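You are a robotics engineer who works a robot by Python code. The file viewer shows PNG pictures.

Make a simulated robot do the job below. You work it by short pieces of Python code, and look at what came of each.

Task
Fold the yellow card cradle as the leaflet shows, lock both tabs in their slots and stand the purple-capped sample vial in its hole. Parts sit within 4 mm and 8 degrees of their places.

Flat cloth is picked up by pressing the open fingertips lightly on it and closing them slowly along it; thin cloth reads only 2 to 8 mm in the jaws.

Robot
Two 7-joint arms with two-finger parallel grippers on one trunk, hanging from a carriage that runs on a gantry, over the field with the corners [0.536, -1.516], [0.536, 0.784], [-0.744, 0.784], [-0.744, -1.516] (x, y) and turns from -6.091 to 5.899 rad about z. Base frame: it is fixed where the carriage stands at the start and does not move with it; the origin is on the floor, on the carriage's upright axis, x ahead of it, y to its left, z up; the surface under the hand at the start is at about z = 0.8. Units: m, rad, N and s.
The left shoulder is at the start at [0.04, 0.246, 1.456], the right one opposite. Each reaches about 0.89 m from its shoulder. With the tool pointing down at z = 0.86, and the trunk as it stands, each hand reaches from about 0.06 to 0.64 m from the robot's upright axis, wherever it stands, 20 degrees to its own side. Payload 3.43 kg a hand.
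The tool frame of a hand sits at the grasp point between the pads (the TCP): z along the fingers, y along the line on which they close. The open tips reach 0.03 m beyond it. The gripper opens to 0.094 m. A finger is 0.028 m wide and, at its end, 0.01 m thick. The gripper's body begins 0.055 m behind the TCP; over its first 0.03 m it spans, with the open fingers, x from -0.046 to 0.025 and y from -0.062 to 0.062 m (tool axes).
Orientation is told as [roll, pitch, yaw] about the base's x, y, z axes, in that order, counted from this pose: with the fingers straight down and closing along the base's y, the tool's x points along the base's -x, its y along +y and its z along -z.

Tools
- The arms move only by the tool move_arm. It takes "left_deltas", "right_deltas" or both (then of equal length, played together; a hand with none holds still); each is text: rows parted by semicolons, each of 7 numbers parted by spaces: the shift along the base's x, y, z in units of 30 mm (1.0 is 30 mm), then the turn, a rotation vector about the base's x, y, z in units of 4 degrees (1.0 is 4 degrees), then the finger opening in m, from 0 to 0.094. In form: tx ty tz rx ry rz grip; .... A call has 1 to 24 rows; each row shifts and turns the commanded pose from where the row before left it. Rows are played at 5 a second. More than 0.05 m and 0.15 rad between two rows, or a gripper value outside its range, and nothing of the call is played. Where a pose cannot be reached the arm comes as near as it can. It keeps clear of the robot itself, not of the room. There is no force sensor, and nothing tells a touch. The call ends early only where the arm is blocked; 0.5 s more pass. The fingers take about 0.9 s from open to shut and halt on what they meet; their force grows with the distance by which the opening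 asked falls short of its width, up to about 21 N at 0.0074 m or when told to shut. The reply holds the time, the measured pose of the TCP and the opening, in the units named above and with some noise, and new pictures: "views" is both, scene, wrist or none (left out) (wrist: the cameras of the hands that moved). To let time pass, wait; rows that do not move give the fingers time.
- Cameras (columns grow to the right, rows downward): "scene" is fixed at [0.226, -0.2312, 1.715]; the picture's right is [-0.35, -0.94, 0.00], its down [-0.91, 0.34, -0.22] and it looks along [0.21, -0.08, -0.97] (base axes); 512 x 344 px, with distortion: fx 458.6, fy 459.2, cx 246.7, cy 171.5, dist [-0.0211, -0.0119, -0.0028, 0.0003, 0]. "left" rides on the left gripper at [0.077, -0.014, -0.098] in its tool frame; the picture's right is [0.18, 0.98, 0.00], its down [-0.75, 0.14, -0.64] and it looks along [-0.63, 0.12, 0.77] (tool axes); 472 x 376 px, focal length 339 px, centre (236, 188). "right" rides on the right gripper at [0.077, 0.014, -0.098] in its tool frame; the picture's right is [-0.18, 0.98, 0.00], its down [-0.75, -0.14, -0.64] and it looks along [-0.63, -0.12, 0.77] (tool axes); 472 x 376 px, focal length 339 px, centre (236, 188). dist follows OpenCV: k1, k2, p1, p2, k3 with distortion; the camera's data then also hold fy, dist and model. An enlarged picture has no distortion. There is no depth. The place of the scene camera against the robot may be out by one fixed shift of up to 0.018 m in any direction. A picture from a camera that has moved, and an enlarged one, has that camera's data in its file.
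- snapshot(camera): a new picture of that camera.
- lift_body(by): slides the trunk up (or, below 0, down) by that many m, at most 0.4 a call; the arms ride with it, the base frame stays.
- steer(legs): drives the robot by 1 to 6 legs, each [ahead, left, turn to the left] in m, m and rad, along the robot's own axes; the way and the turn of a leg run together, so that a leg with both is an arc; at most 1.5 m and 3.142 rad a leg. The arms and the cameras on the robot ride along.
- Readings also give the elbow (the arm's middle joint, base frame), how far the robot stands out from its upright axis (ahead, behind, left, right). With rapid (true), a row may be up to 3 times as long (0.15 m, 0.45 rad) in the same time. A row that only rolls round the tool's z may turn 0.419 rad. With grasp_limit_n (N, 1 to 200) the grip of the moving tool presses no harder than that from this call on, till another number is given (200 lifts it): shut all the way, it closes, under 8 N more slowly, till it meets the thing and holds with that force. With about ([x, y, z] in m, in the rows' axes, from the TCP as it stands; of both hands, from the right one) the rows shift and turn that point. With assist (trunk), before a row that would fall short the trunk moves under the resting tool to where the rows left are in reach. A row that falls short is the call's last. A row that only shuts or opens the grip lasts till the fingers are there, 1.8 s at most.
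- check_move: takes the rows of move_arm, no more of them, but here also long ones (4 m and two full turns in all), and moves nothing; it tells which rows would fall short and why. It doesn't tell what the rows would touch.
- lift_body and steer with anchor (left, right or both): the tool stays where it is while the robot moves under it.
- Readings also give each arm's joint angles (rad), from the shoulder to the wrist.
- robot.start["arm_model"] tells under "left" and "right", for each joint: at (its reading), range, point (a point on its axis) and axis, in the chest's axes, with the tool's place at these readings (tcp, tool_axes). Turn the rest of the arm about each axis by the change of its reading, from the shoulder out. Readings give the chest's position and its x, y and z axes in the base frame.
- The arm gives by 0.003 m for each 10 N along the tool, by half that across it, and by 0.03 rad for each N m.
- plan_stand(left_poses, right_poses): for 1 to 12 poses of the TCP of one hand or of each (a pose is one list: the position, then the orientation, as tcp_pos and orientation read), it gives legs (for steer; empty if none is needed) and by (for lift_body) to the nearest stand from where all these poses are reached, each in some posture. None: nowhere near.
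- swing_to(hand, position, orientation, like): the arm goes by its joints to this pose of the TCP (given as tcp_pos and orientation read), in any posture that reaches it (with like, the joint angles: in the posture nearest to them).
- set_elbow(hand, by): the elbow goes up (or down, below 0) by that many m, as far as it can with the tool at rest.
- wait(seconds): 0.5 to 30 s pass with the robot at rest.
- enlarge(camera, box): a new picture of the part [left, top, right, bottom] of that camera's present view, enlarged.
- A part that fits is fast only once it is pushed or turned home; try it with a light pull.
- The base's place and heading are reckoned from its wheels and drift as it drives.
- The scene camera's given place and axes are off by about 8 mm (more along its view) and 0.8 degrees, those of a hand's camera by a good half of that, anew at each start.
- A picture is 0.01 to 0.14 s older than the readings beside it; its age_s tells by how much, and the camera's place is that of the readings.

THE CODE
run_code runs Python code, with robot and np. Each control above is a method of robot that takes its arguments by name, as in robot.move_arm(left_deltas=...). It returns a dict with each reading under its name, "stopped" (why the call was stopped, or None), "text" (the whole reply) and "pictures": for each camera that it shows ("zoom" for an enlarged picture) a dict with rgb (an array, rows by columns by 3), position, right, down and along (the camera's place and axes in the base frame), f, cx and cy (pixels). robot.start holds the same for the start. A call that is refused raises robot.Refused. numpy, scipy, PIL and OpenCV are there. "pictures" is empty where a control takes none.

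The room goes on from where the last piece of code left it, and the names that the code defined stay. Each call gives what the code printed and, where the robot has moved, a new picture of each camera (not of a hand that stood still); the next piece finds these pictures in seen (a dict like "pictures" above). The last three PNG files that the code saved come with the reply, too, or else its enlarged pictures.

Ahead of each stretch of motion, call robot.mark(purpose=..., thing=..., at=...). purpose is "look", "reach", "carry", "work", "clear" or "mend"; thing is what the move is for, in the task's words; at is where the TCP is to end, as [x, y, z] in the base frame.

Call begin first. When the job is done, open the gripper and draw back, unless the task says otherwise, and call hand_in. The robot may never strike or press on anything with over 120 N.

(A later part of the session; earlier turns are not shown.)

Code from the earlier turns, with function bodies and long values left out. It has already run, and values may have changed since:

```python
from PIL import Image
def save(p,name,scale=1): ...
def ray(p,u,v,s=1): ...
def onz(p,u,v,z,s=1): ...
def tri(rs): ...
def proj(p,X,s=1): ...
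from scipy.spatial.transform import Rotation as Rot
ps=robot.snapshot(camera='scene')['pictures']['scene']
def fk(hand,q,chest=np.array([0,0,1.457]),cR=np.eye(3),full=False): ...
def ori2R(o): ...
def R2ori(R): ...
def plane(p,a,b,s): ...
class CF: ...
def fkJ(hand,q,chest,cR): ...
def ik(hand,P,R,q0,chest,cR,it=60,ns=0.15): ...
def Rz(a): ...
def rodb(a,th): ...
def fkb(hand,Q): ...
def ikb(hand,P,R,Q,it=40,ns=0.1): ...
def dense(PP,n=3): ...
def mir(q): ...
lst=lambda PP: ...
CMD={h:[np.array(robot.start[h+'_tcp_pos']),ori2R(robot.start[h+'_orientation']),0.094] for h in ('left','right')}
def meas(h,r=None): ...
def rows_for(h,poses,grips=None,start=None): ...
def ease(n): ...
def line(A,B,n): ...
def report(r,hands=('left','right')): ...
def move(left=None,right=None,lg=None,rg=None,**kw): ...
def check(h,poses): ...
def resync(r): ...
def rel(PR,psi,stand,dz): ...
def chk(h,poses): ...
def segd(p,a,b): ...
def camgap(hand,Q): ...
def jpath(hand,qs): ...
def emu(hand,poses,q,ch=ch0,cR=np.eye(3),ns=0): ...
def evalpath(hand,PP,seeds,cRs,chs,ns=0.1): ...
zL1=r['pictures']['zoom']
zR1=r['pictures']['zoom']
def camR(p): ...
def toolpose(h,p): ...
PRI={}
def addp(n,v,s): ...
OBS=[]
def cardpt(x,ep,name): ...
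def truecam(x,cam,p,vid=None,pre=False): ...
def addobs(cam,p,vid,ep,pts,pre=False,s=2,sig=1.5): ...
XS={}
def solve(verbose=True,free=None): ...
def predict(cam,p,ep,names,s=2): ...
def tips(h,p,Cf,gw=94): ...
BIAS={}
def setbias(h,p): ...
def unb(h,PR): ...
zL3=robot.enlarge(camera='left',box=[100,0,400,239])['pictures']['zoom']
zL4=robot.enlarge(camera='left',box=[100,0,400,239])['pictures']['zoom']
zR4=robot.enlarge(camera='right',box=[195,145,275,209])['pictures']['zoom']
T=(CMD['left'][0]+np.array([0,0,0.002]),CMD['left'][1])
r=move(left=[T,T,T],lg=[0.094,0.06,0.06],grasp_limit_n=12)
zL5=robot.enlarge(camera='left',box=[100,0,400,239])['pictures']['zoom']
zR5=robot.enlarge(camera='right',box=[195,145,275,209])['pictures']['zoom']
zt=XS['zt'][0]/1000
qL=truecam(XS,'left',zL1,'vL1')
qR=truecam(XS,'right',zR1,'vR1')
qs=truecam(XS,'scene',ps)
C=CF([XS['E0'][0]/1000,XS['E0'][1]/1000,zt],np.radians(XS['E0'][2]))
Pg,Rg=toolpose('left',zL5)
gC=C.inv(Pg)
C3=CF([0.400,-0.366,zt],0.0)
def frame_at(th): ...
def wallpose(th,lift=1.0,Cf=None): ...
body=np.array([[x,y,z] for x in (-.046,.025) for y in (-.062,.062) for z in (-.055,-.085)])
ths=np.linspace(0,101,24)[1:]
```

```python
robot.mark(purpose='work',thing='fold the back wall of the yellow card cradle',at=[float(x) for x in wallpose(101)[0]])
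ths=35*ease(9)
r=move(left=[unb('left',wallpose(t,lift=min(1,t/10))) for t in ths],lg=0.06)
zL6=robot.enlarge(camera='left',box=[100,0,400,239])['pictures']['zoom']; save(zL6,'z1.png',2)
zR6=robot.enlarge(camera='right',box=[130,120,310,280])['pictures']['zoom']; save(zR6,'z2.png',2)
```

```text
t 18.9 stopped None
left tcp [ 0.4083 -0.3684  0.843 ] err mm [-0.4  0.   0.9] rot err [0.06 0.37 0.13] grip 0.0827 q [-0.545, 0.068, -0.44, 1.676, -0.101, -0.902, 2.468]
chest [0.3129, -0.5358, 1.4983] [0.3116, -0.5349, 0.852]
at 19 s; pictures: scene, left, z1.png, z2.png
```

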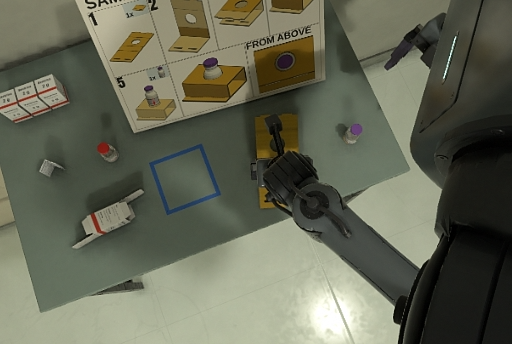

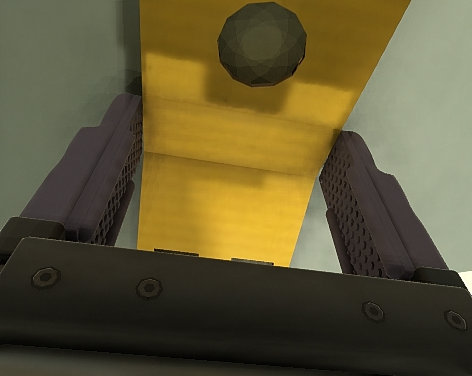

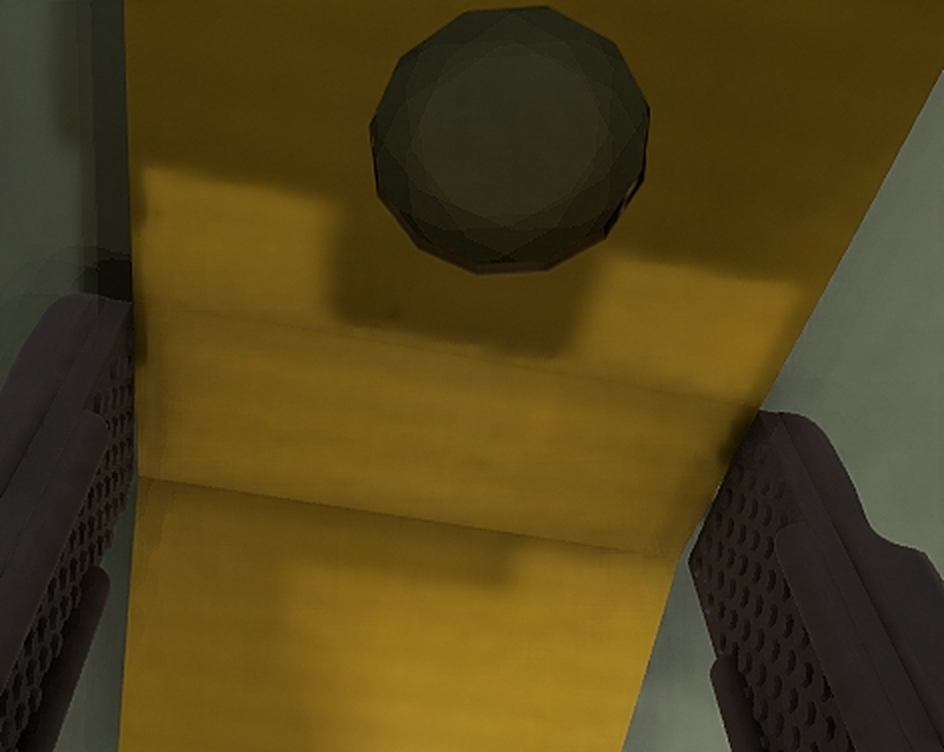

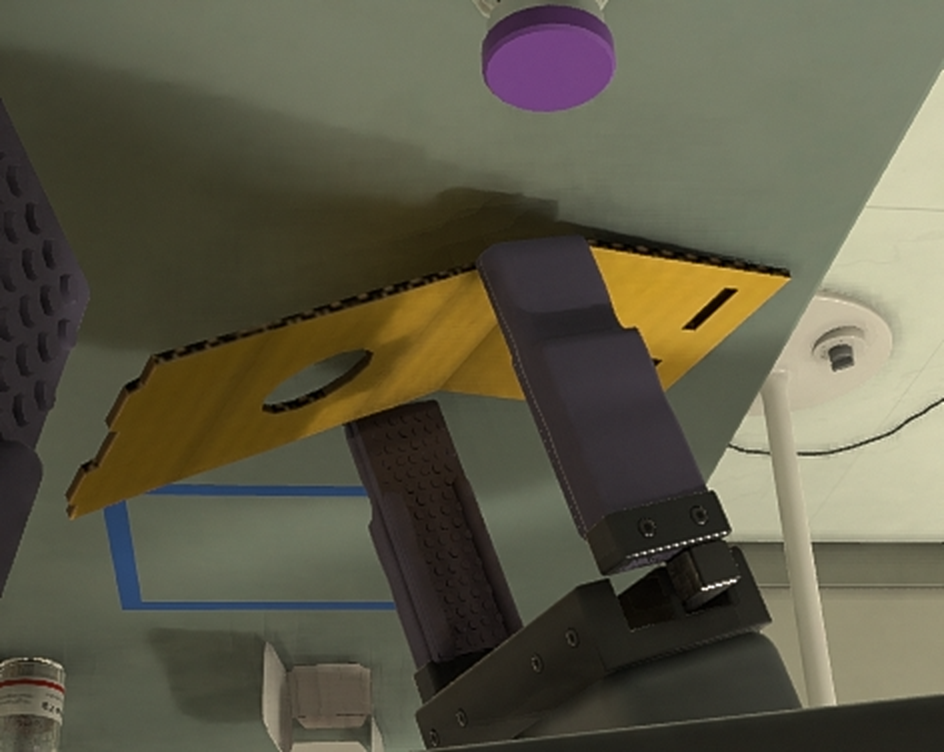

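```python
def fitstate(ep,init,sd,obs):
    addp(ep,init,sd); XS.pop(ep,None)
    OBS[:]=[o for o in OBS if o[3]!=ep]
    for cam,p,vid,pts in obs: addobs(cam,p,vid,ep,pts,sig=2)
    solve(free=[ep]+[o[2] for o in obs if o[2]])
fitstate('E1',[408,-368,-18,33,0,0,1],[10,10,10,20,5,5,2],[('left',zL6,'vL6',dict(c1L=(140,478),c1R=(678,558),holL=(510,139))),('right',zR6,'vR6',dict(FR=(157,364),FL=(74,519),BR=(790,277),c1L=(442,391),sioR=(724,289),sooR=(738,290),soiR=(697,331),siiR=(683,328)))])
print(frame_at(35).o,np.degrees(frame_at(35).ang))
```

```text
left vL6 E1 rms 3.54 worst c1R 5.9
  right vR6 E1 rms 3.36 worst c1L 9.6
E1 [ 405.43 -369.17  -16.47   23.56    4.78    9.56    4.33] sd [0.39 0.45 0.2  2.83 4.8  4.09 0.57]

[ 0.4081 -0.3682  0.7994] -17.21108044257003
at 19 s; pictures: none, as the robot has not moved
```

```python
def cardpt(x,ep,name):
    g=lambda k:x[k][0]; W,t=g('W')/2,g('t'); h,l,f=g('h'),g('l'),g('f')
    n=0
    if isinstance(name,str) and name.endswith('_'): n=-t; name=name[:-1]
    if isinstance(name,str):
        sg=1 if name[-1]=='L' else -1; k=name[:-1]
        pan,r,v={'B':(0,-g('Lb'),W),'c1':(0,0,W),'w0':(1,0,W),'c2':(1,h,W),'l0':(2,0,W),'c3':(2,l,W),'f0':(3,0,W),'F':(3,f,W),'hol':(2,g('uh')-h,0),
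         'sio':(0,g('s1'),g('vb')),'sii':(0,g('s1'),g('va')),'soo':(0,g('s0'),g('vb')),'soi':(0,g('s0'),g('va')),'to':(3,f+g('tl'),g('tb')),'ti':(3,f+g('tl'),g('ta'))}[k]; v*=sg
    else: pan,r,v,n=name
    E=x[ep]; hn=g('hn')*t; p=np.array([0,t-hn+E[6]]); a=np.radians(E[7]) if len(E)>7 else 0
    for j in range(1,pan+1):
        if j>1: p=p+[h,l][j-2]*np.array([np.cos(a),np.sin(a)])
        a+=np.radians(E[2+j])
    p=p+r*np.array([np.cos(a),np.sin(a)])+(n+hn)*np.array([-np.sin(a),np.cos(a)])
    c,s=np.cos(np.radians(E[2])),np.sin(np.radians(E[2]))
    return np.array([E[0]+c*p[0]-s*v,E[1]+s*p[0]+c*v,g('zt')+p[1]])/1000
fitstate('E1',[408,-368,-18,33,0,0,1,1],[10,10,10,20,5,5,4,4],[('left',zL6,'vL6',dict(c1L=(140,478),c1R=(678,558),holL=(510,139))),('right',zR6,'vR6',dict(FR=(157,364),FL=(74,519),BR=(790,277),c1L=(442,391),sioR=(724,289),sooR=(738,290),soiR=(697,331),siiR=(683,328)))])
Cf=CF([XS['E1'][0]/1000,XS['E1'][1]/1000,zt],np.radians(XS['E1'][2])); print(tips('left',zL6,Cf,82.7)); print(Cf.inv(cardpt(XS,'E1','c2L')),Cf.inv(cardpt(XS,'E1','BL')))
```

```text
left vL6 E1 rms 1.18 worst c1R 2.1
  right vR6 E1 rms 1.21 worst FL 1.9
E1 [ 405.09 -368.37  -17.04   18.56    4.15    7.55    5.93    4.65] sd [0.37 0.43 0.18 2.73 4.57 3.92 0.52 0.59]

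{(1, 1): [26.2, -41.3, 20.7], (1, -1): [26.4, 41.4, 20.7], (-1, 1): [0.6, -41.3, 11.7], (-1, -1): [0.8, 41.4, 11.7]}
[28.1576 41.8582 20.4679] [-69.5772  41.8582   2.635 ]
at 19 s; pictures: none, as the robot has not moved
```

```python
za=robot.enlarge(camera='right',box=[190,185,250,233])['pictures']['zoom']; save(za,'z1.png',2)
zb=robot.enlarge(camera='right',box=[215,150,295,214])['pictures']['zoom']; save(zb,'z2.png',2)
z1_=robot.enlarge(camera='left',box=[110,85,190,165])['pictures']['zoom']; z2_=robot.enlarge(camera='left',box=[295,115,375,195])['pictures']['zoom']
save(dict(rgb=np.clip(np.hstack([z1_['rgb'],z2_['rgb']])*1.7,0,255)),'z3.png',2)
```

```text
at 19 s; pictures: z1.png, z2.png, z3.png
```

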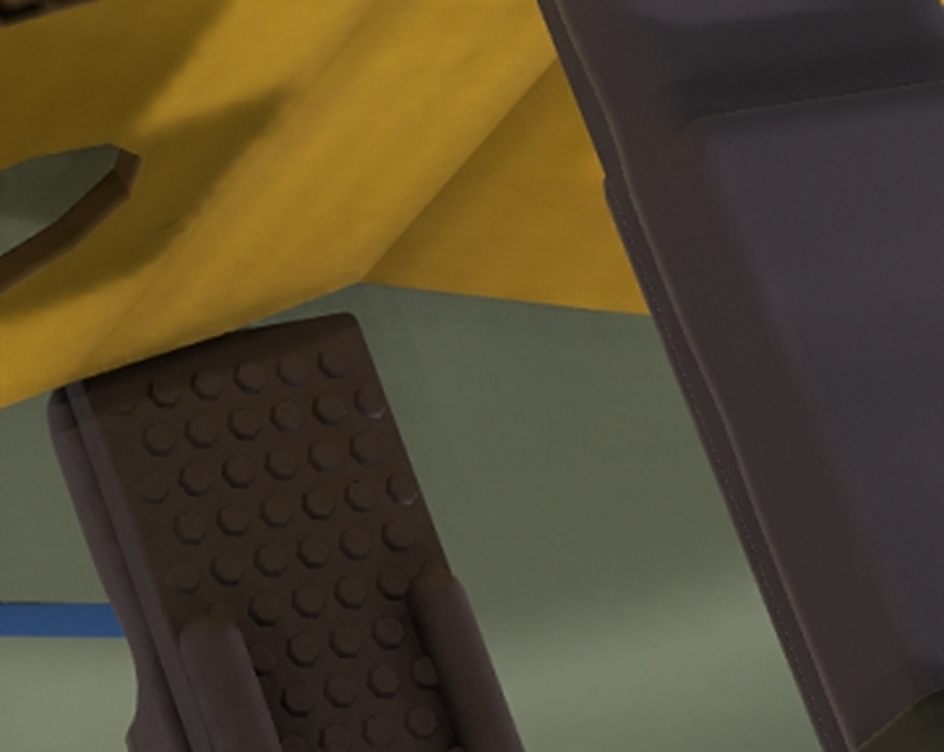

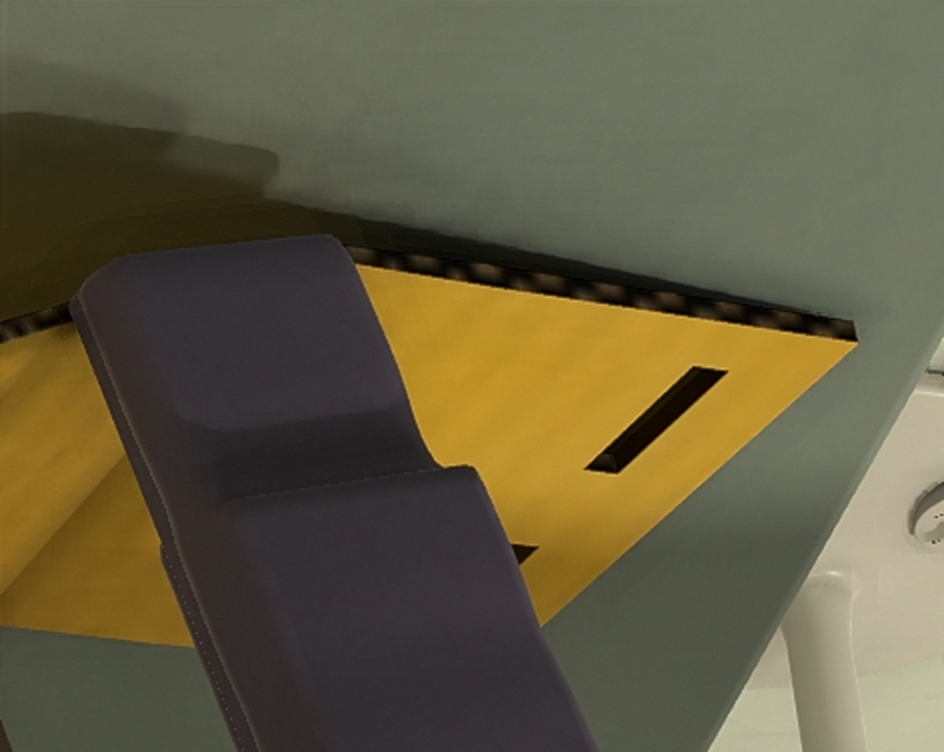

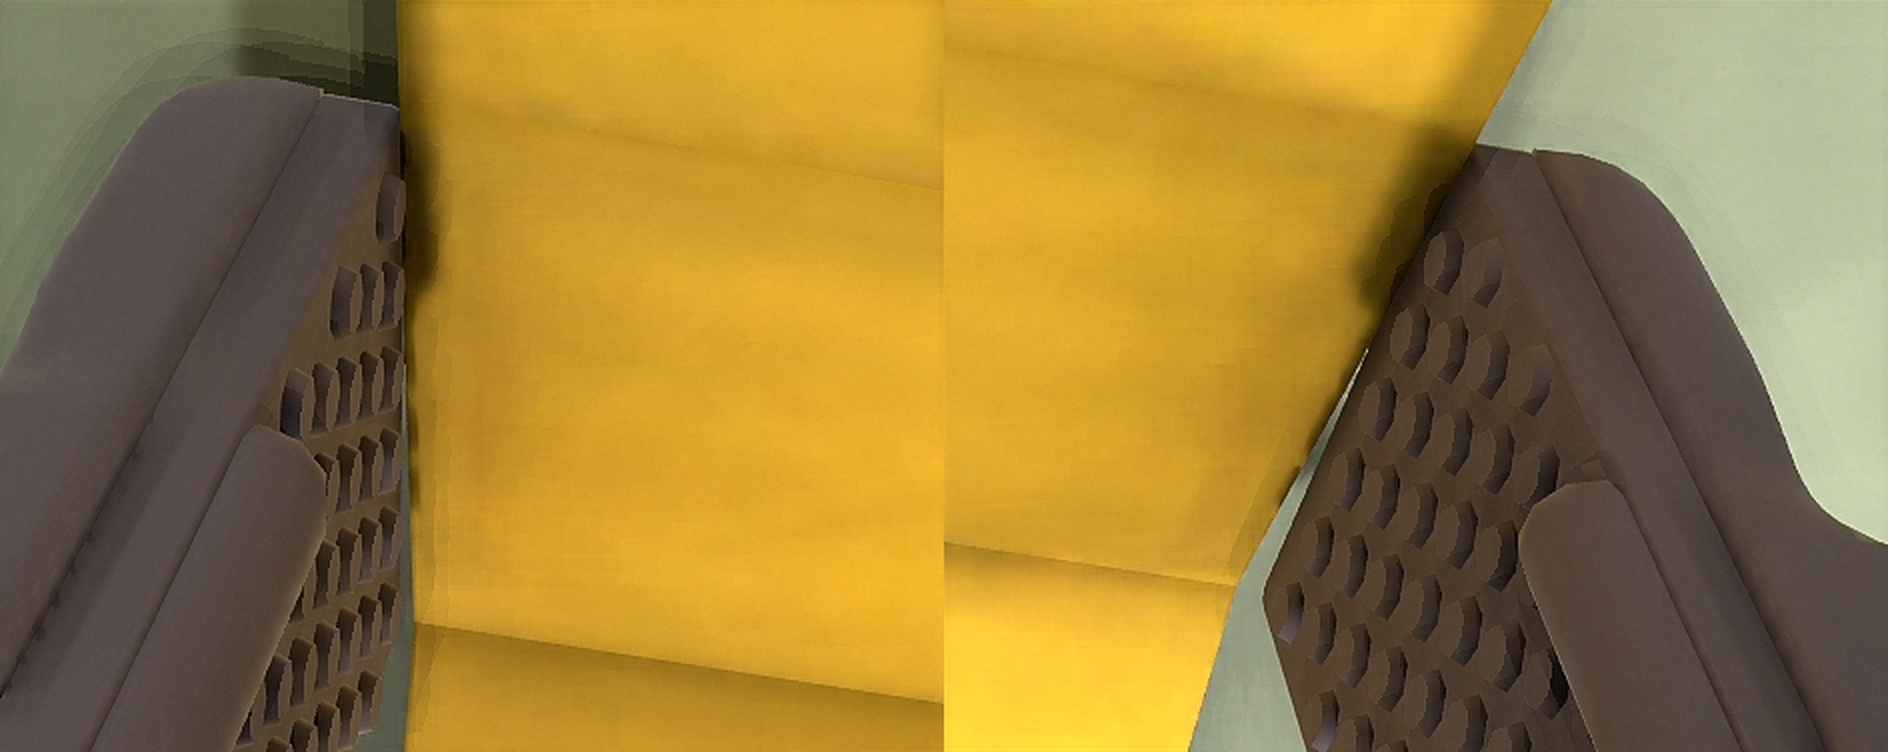

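```python
fitstate('E1',[408,-368,-18,28,0,0,4,3.5],[10,10,10,20,1.5,1.5,4,4],[('left',zL6,'vL6',dict(c1L=(140,478),c1R=(678,558),holL=(510,139))),('right',zR6,'vR6',dict(FR=(157,364),FL=(74,519),BR=(790,277))),
 ('right',za,'vR6',dict(c1L=(362,282))),('right',zb,'vR6',{'BR':(858,342),'BR_':(854,321),'sioR':(698,367),'sooR':(728,371),'soiR':(617,473),'siiR':(584,469)})])
Cf=CF([XS['E1'][0]/1000,XS['E1'][1]/1000,zt],np.radians(XS['E1'][2])); print(tips('left',zL6,Cf,82.7)); print([Cf.inv(cardpt(XS,'E1',k)).round(1) for k in ('c1L','c2L','BL','FL')])
print('actual-planned',(toolpose('left',zL6)[0]-wallpose(35)[0])*1000, XS['vL6'],XS['vR6'])
```

```text
left vL6 E1 rms 2.62 worst holL 4.5
  right vR6 E1 rms 1.56 worst FL 2.4
  right vR6 E1 rms 0.93 worst c1L 1.0
  right vR6 E1 rms 1.63 worst sioR 3.8
E1 [ 405.34 -368.42  -17.21   21.27    2.18    2.74    6.19    4.62] sd [0.38 0.39 0.17 1.28 1.74 1.83 0.5  0.27]

{(1, 1): [26.1, -41.3, 20.7], (1, -1): [26.0, 41.4, 20.7], (-1, 1): [0.5, -41.3, 11.7], (-1, -1): [0.4, 41.4, 11.7]}
[array([-0.1, 41.9,  8.5]), array([27.5, 41.9, 22. ]), array([-69.6,  41.9,   2.9]), array([101.7,  41.9,  63.2])]
actual-planned [-1.2627  0.2948  2.1552] [-0.1745 -0.0223 -0.1042 -0.0032 -0.0023 -0.0069] [ 0.179   0.0229  0.0826  0.0085  0.0001 -0.0114]
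at 19 s; pictures: none, as the robot has not moved
```

```python
from PIL import ImageDraw
def overlay(cam,p,vid,name,ep=None,hands=(),s=2,gain=1):
    im=Image.fromarray(np.clip(np.asarray(p['rgb'])*float(gain),0,255).astype(np.uint8)); im=im.resize((im.width*s,im.height*s),Image.LANCZOS); d=ImageDraw.Draw(im); q=truecam(XS,cam,p,vid)
    if ep:
        for sfx,col in (('',(255,0,0)),('_',(0,200,255))):
            for side in 'LR':
                for a,b in (('B','c1'),('w0','c2'),('l0','c3'),('f0','F')):
                    d.line([tuple(proj(q,cardpt(XS,ep,k+side+sfx),s)) for k in (a,b)],fill=col)
            for k in ('B','c1','c2','c3','F'): d.line([tuple(proj(q,cardpt(XS,ep,k+sd_+sfx),s)) for sd_ in 'LR'],fill=col)
        for side in 'LR':
            d.line([tuple(proj(q,cardpt(XS,ep,k+side),s)) for k in ('sio','sii','soi','soo','sio')],fill=(255,0,0))
            d.line([tuple(proj(q,cardpt(XS,ep,k+side),s)) for k in ('to','ti')],fill=(255,0,255))
    for (P,R),gw in hands:
        for sy in (1,-1):
            d.line([tuple(proj(q,P+R@np.array([sx*.01357,sy*(gw/2+0.7)/1000,z]),s)) for sx,z in ((1,0),(1,.0299),(-1,.0299),(-1,0))],fill=(0,255,0))
    im.save(name)
overlay('right',za,'vR6','z1.png','E1',[(toolpose('left',zL6),82.7)])
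overlay('right',zR6,'vR6','z2.png','E1',[(toolpose('left',zL6),82.7)])
overlay('left',zL6,'vL6','z3.png','E1',[(toolpose('left',zL6),82.7)],gain=1.5)
```

```text
at 19 s; pictures: z1.png, z2.png, z3.png
```

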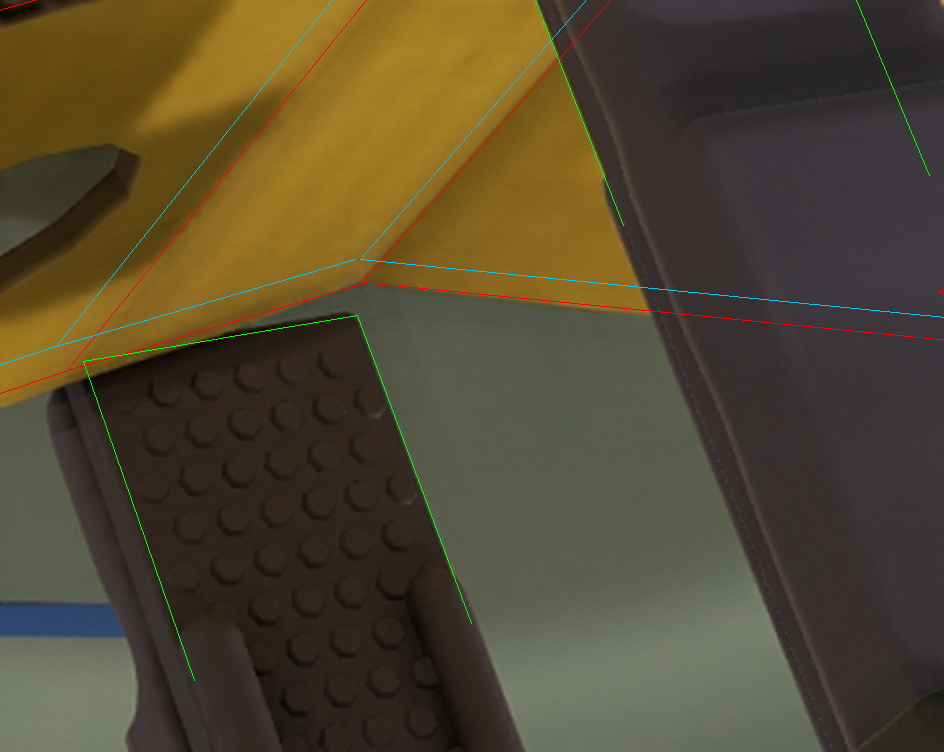

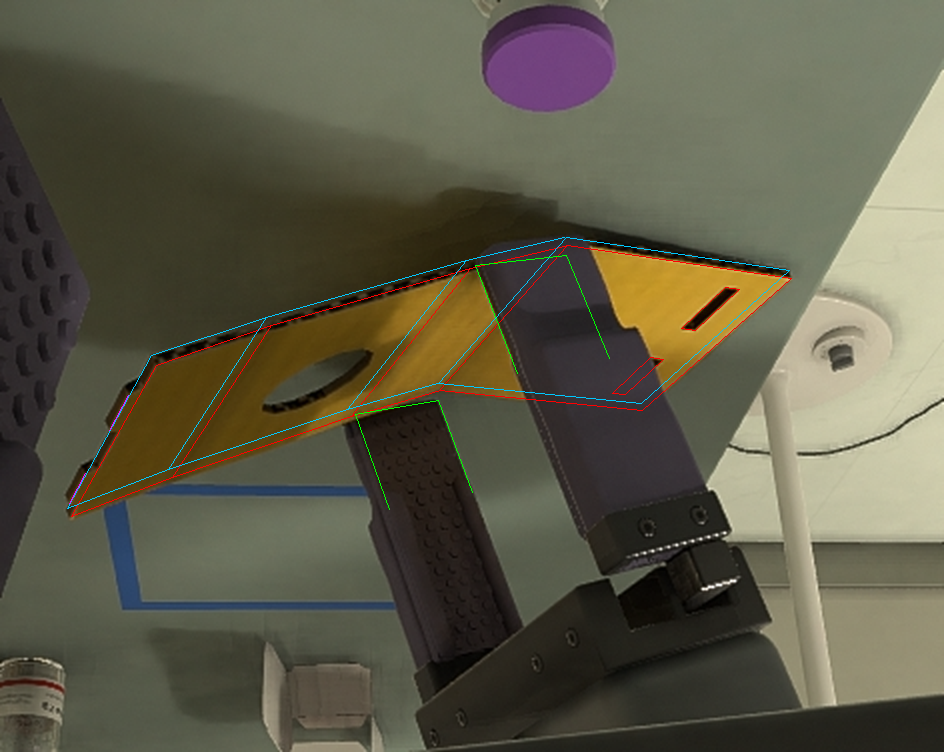

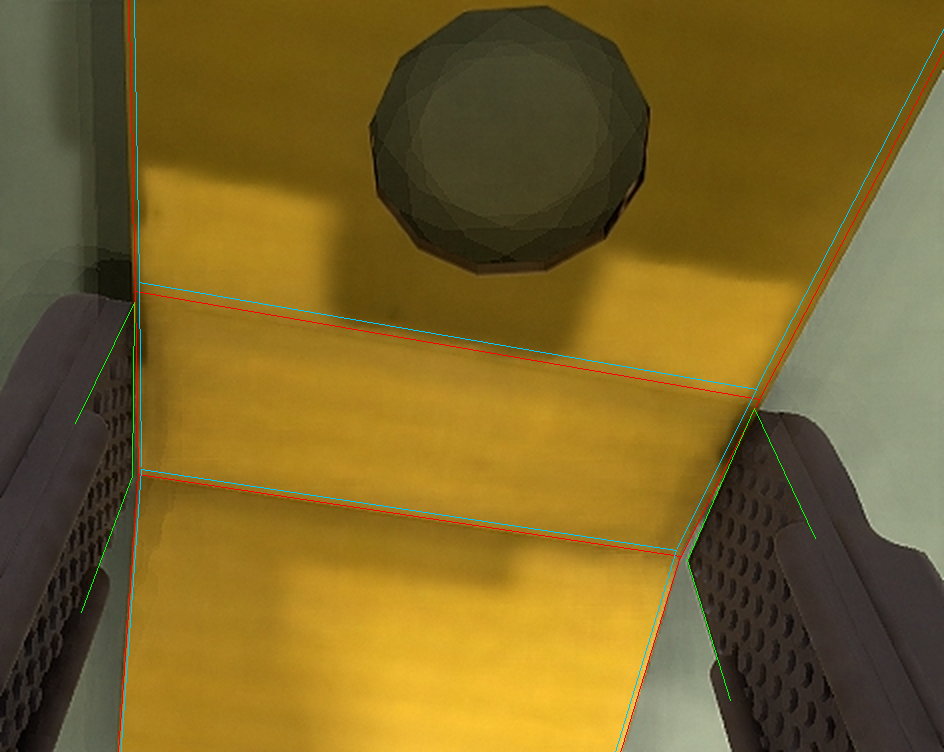

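```python
Pg,Rg=toolpose('left',zL6); setbias('left',zL6); BIAS['left']=(np.array([0.0003,-0.001,0.0012]),BIAS['left'][1])
Cg=CF([XS['E1'][0]/1000,XS['E1'][1]/1000,zt],frame_at(35).ang); Hg=Cg.P(0,0,1.3+6.0); thg=35
def wallpose(th,lift=2.0,Cf=None):
    Cf=Cf or frame_at(th); Rw_=Rot.from_rotvec(-np.radians(th-thg)*Cf.v).as_matrix()@Rz(Cf.ang-Cg.ang)
    return Cf.P(0,0,1.3+lift)+Rw_@(Pg-Hg),Rw_@Rg
def clear(P,R):
    B=P+body@R.T; lo=B[B[:,2]<zt+0.012]; fin=P+np.array([[-.014,0,.03],[-.016,0,-.03],[-.016,0,-.055]])@R.T
    print(P,'body min z',((B[:,2].min()-zt)*1000).round(1),'max x of low corners',lo[:,0].max().round(4) if len(lo) else None,'finger z',((fin[:,2]-zt)*1000).round(1))
for th in (70,80,90,101): clear(*wallpose(th))
ths=35+35*ease(9)
r=move(left=[unb('left',wallpose(t,lift=max(2,6-(t-35)/4))) for t in ths],lg=0.06,grasp_limit_n=18)
zL7=robot.enlarge(camera='left',box=[100,0,400,239])['pictures']['zoom']; save(zL7,'z1.png',2)
zR7=robot.enlarge(camera='right',box=[170,140,360,291])['pictures']['zoom']; save(zR7,'z2.png',2)
print('actual-planned',(toolpose('left',zL7)[0]-wallpose(70)[0])*1000)
```

```text
left bias [-0.2 -0.9  1.9] [0.07 0.36 0.05]
[ 0.3826 -0.3654  0.8351] body min z 30.2 max x of low corners None finger z [ 6.8 40.1 54.7]
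[ 0.376  -0.3659  0.8314] body min z 14.2 max x of low corners None finger z [ 6.3 30.5 41.3]
[ 0.3714 -0.3659  0.8268] body min z -2.2 max x of low corners 0.3061 finger z [ 5.8 20.  26.7]
[ 0.3674 -0.3659  0.8209] body min z -20.1 max x of low corners 0.3088 finger z [5.1 7.9 9.9]
t 21.2 stopped None
left tcp [ 0.3836 -0.3654  0.8339] err mm [ 1.3 -1.   0. ] rot err [ 0.06  0.02 -0.24] grip 0.083 q [-0.644, 0.077, -0.154, 1.445, -0.552, 0.0, 2.639]
chest [0.3129, -0.5359, 1.4981] [0.3116, -0.5349, 0.852]
actual-planned [ 0.4164  0.4412 -0.1849]
at 21 s; pictures: scene, left, z1.png, z2.png
```

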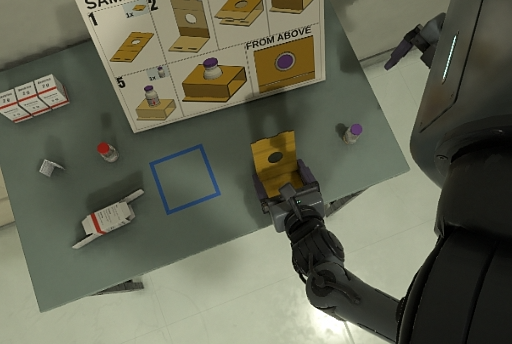

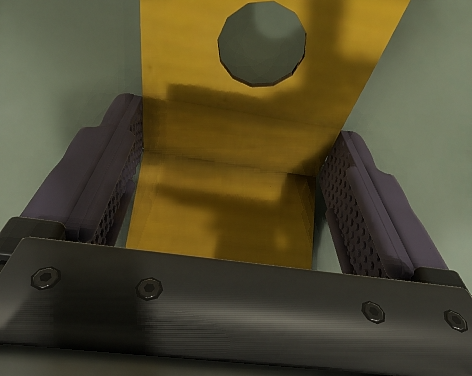

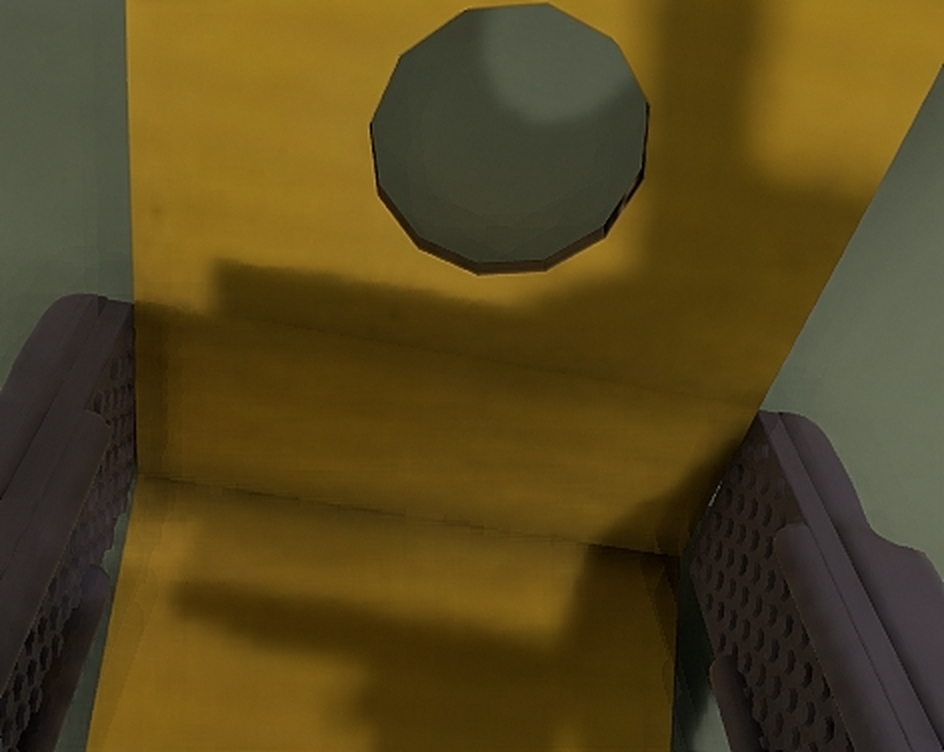

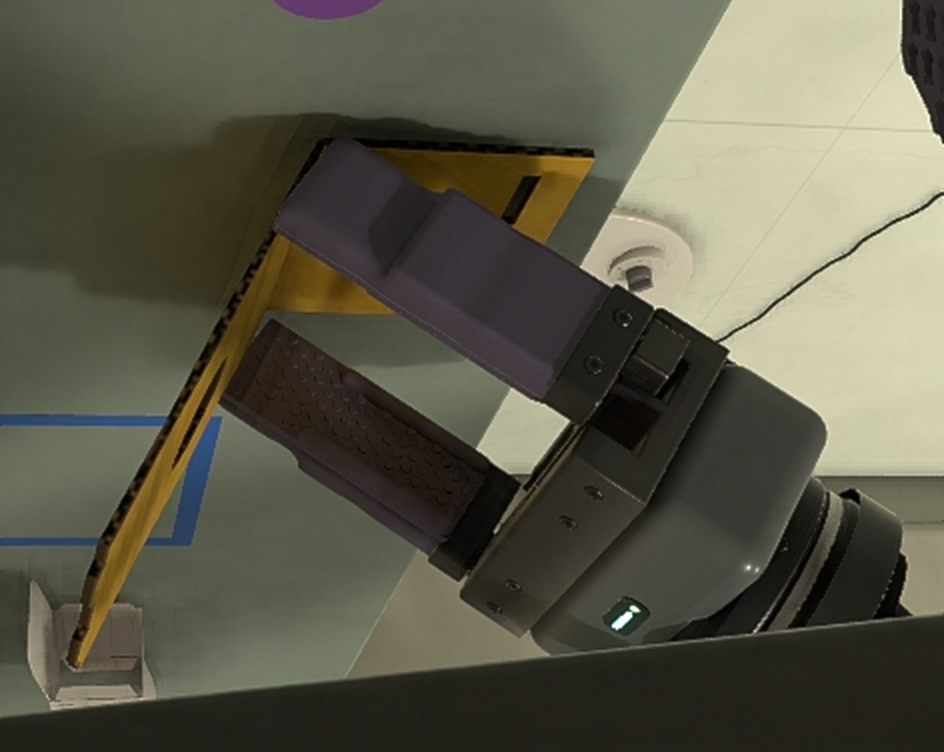

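```python
C3=CF([0.398,-0.366,zt],0.0)
def wp(t):
    s=np.clip((t-70)/15,0,1); F0=CF(C.o+(np.array([0.400,-0.366,zt])-C.o)*0.9160,0)  # placeholder, replaced below
    return None
Cold=CF([0.400,-0.366,zt],0.0); s70=0.5*(70/80)+0.5*(3*(70/80)**2-2*(70/80)**3); F70=CF(C.o+(Cold.o-C.o)*s70,C.ang*(1-s70))
def wp(t,lift=1.7):
    s=np.clip((t-70)/15,0,1); return wallpose(t,lift,CF(F70.o+(C3.o-F70.o)*s,F70.ang*(1-s)))
for th in (80,85,90,104): clear(*wp(th))
ths=70+34*ease(9); pth=[unb('left',wp(t)) for t in ths]
t_=chk('left',pth); print(t_)
if 'every row' in t_:
    r=move(left=pth,lg=0.06)
    zL8=robot.enlarge(camera='left',box=[100,0,400,239])['pictures']['zoom']; save(zL8,'z1.png',2)
    zR8=robot.enlarge(camera='right',box=[190,140,380,291])['pictures']['zoom']; save(zR8,'z2.png',2)
    print('actual-planned',(toolpose('left',zL8)[0]-wp(104)[0])*1000)
```

```text
[ 0.3751 -0.3657  0.8311] body min z 13.9 max x of low corners None finger z [ 6.  30.2 41. ]
[ 0.3716 -0.3659  0.8289] body min z 5.7 max x of low corners 0.304 finger z [ 5.8 25.  33.8]
[ 0.3694 -0.3659  0.8265] body min z -2.5 max x of low corners 0.3041 finger z [ 5.5 19.7 26.4]
[ 0.3645 -0.3659  0.8188] body min z -25.1 max x of low corners 0.3082 finger z [4.6 4.3 5. ]
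every row is in reach
t 23.4 stopped None
left tcp [ 0.3645 -0.366   0.818 ] err mm [ 0.3 -1.1  0.4] rot err [0.05 0.15 0.04] grip 0.083 q [-0.168, 0.161, -0.59, 0.499, -0.728, 1.194, 2.485]
chest [0.3128, -0.5359, 1.4981] [0.3116, -0.5349, 0.852]
actual-planned [-0.1034  1.1416 -0.802 ]
at 23 s; pictures: scene, left, z1.png, z2.png
```

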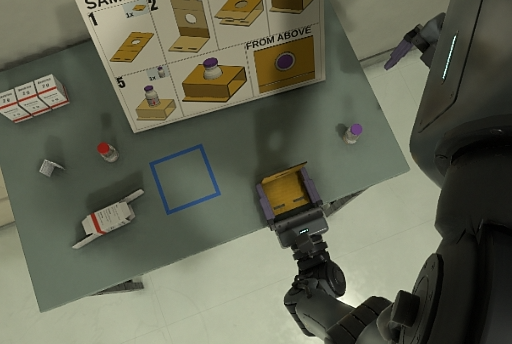

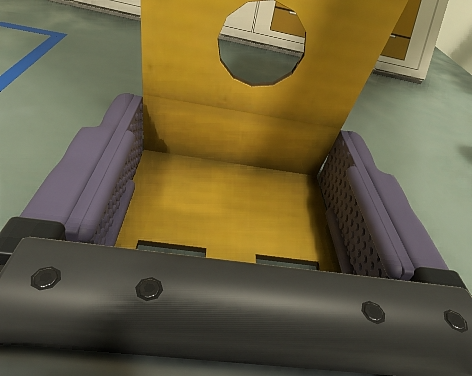

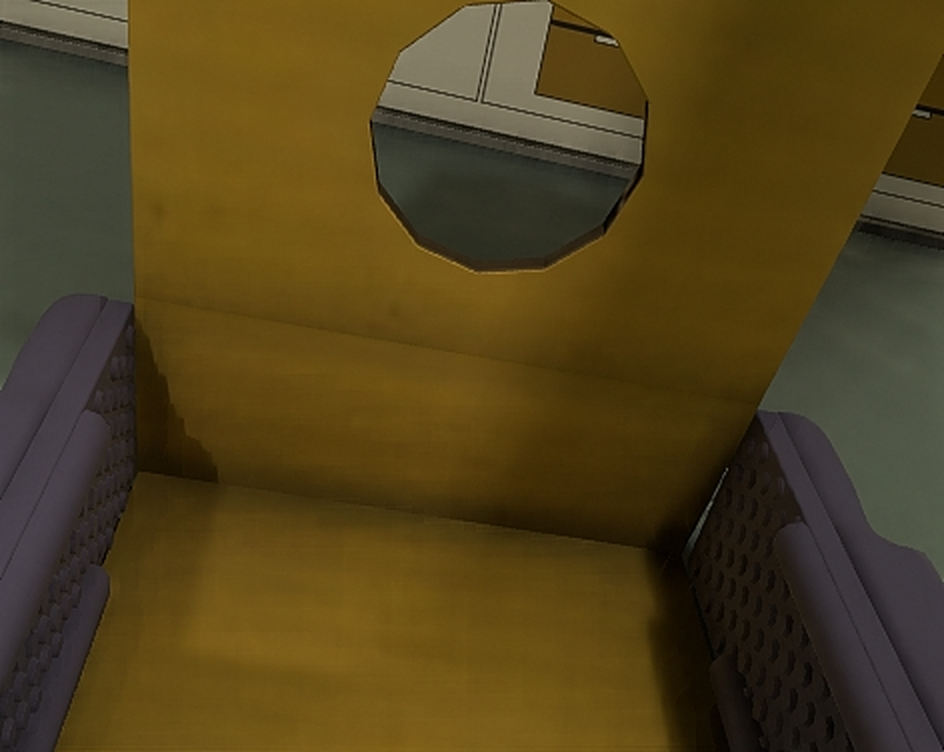

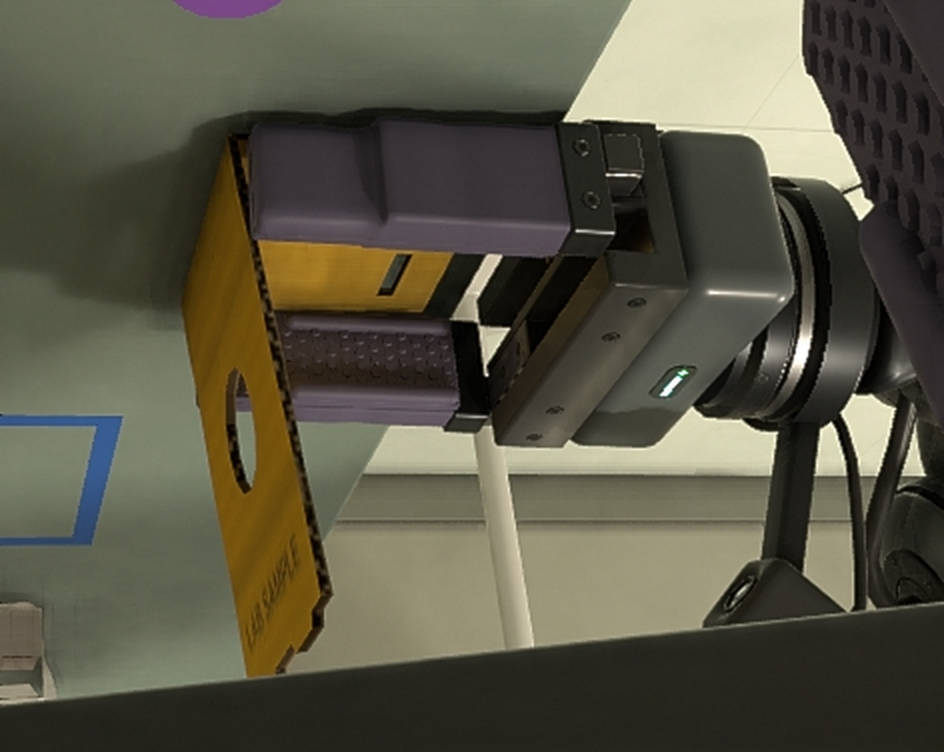

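```python
ths=104-17*ease(5)
r=move(left=[unb('left',wp(t,1.2)) for t in ths],lg=0.06)
zL9=robot.enlarge(camera='left',box=[100,60,400,299])['pictures']['zoom']; save(zL9,'z1.png',2)
zR9=robot.enlarge(camera='right',box=[190,140,380,291])['pictures']['zoom']; save(zR9,'z2.png',2)
zR9b=robot.enlarge(camera='right',box=[225,150,325,230])['pictures']['zoom']; save(zR9b,'z3.png',2)
```

```text
t 24.7 stopped None
left tcp [ 0.371  -0.3668  0.8262] err mm [ 0.6 -1.9 -0. ] rot err [0.09 0.17 0.31] grip 0.083 q [-0.518, 0.089, -0.113, 1.094, -0.77, 0.461, 2.496]
chest [0.3121, -0.5361, 1.4984] [0.3116, -0.5349, 0.852]
at 25 s; pictures: scene, left, z1.png, z2.png, z3.png
```

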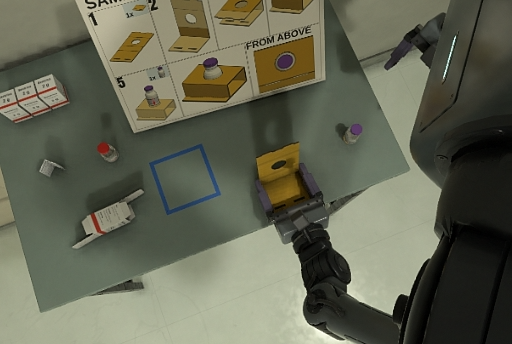

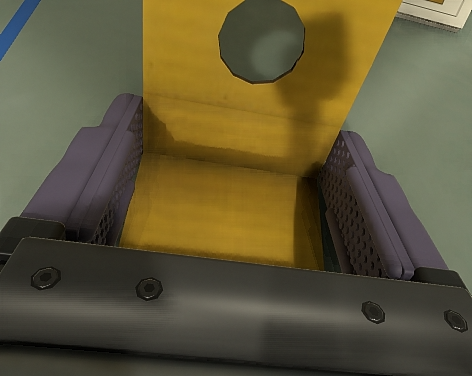

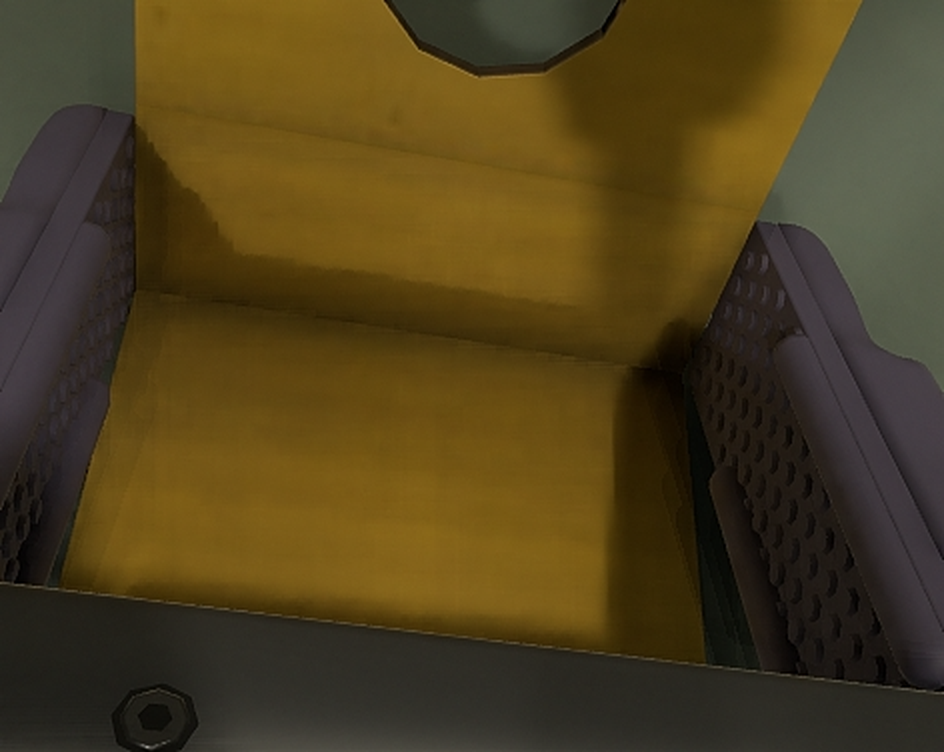

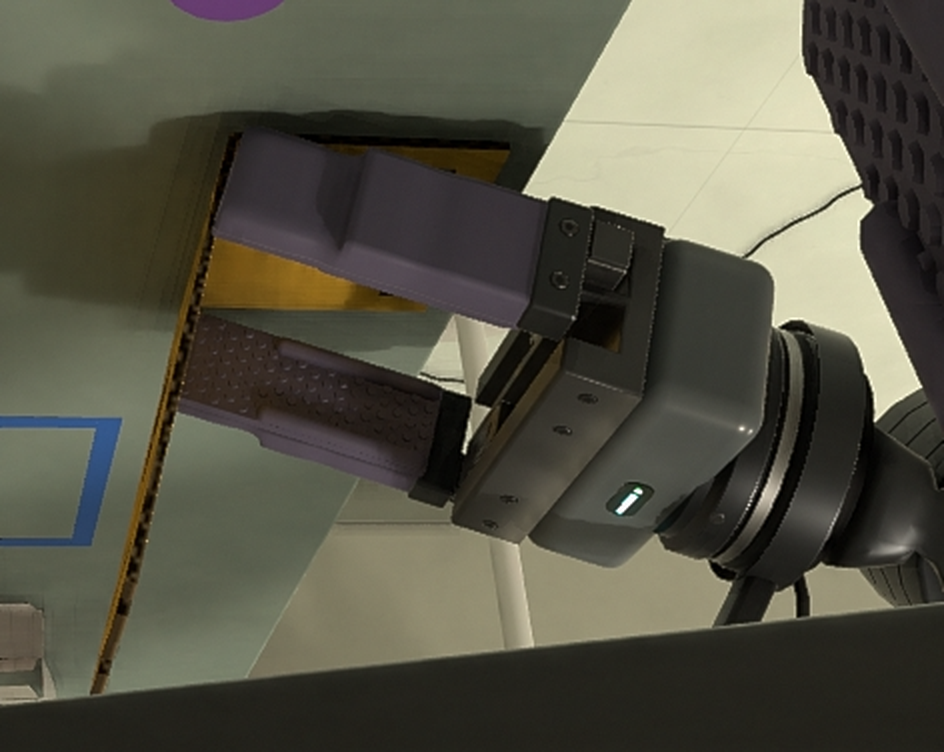

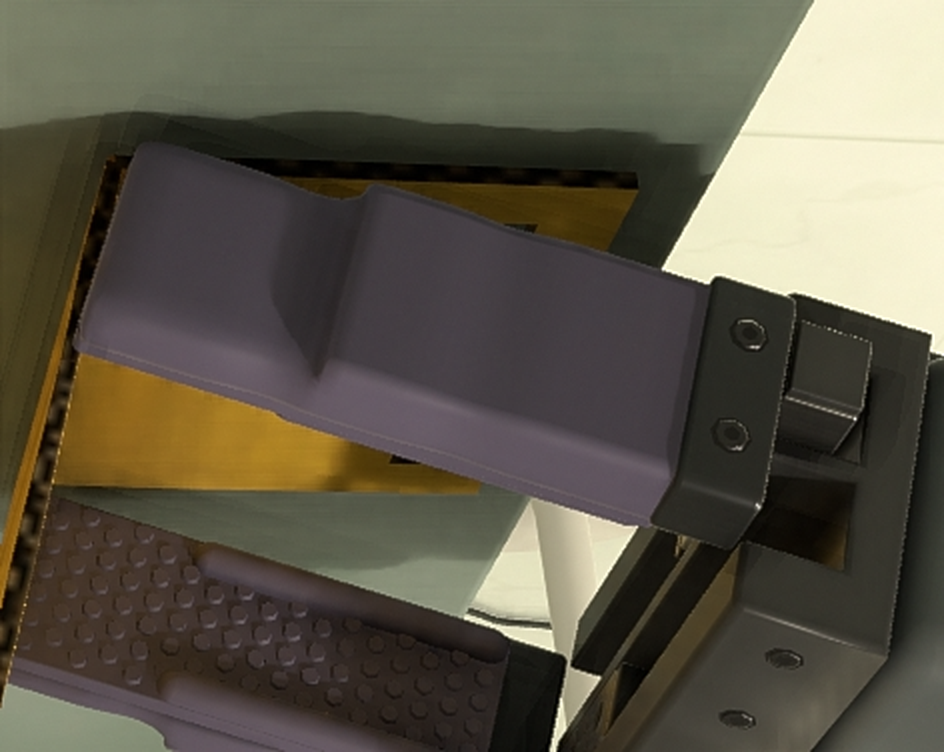

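```python
zs9=robot.enlarge(camera='scene',box=[235,130,350,208])['pictures']['zoom']; save(zs9,'z1.png',2)
fitstate('E2',[398,-366,0,78,0,0,2,1.5],[10,10,10,20,1.0,1.0,4,4],[('left',zL9,'vL9',dict(c1L=(136,291),c1R=(688,373),c2L=(136,104))),('right',zR9,'vR9',dict(BR=(509,150),BL=(424,310),FR=(133,592)))])
overlay('right',zR9,'vR9','z2.png','E2',[(toolpose('left',zL9),83)])
overlay('scene',zs9,None,'z3.png','E2')
fitstate('E1b',[398,-366,0,98,0,0,2,1.5],[10,10,10,20,1.0,1.0,4,4],[('left',zL8,'vL8',dict(c1L=(137,473),c1R=(686,553),c2L=(136,297),holL=(509,134))),('right',zR8,'vR8',dict(BL=(425,311),FR=(331,592)))])
```

```text
left vL9 E2 rms 0.99 worst c1L 1.7
  right vR9 E2 rms 0.49 worst FR 0.9
E2 [ 395.94 -366.79    0.19   73.71    0.53    0.19    2.55    1.48] sd [0.46 0.44 0.28 0.92 0.91 0.99 0.47 0.59]

  left vL8 E1b rms 3.3 worst holL 7.2
  right vR8 E1b rms 2.06 worst FR 3.8
E1b [ 395.53 -365.11    0.08   94.77    0.8     1.22    1.28    0.16] sd [0.53 0.45 0.38 0.99 0.93 1.14 0.5  0.73]
at 25 s; pictures: z1.png, z2.png, z3.png
```

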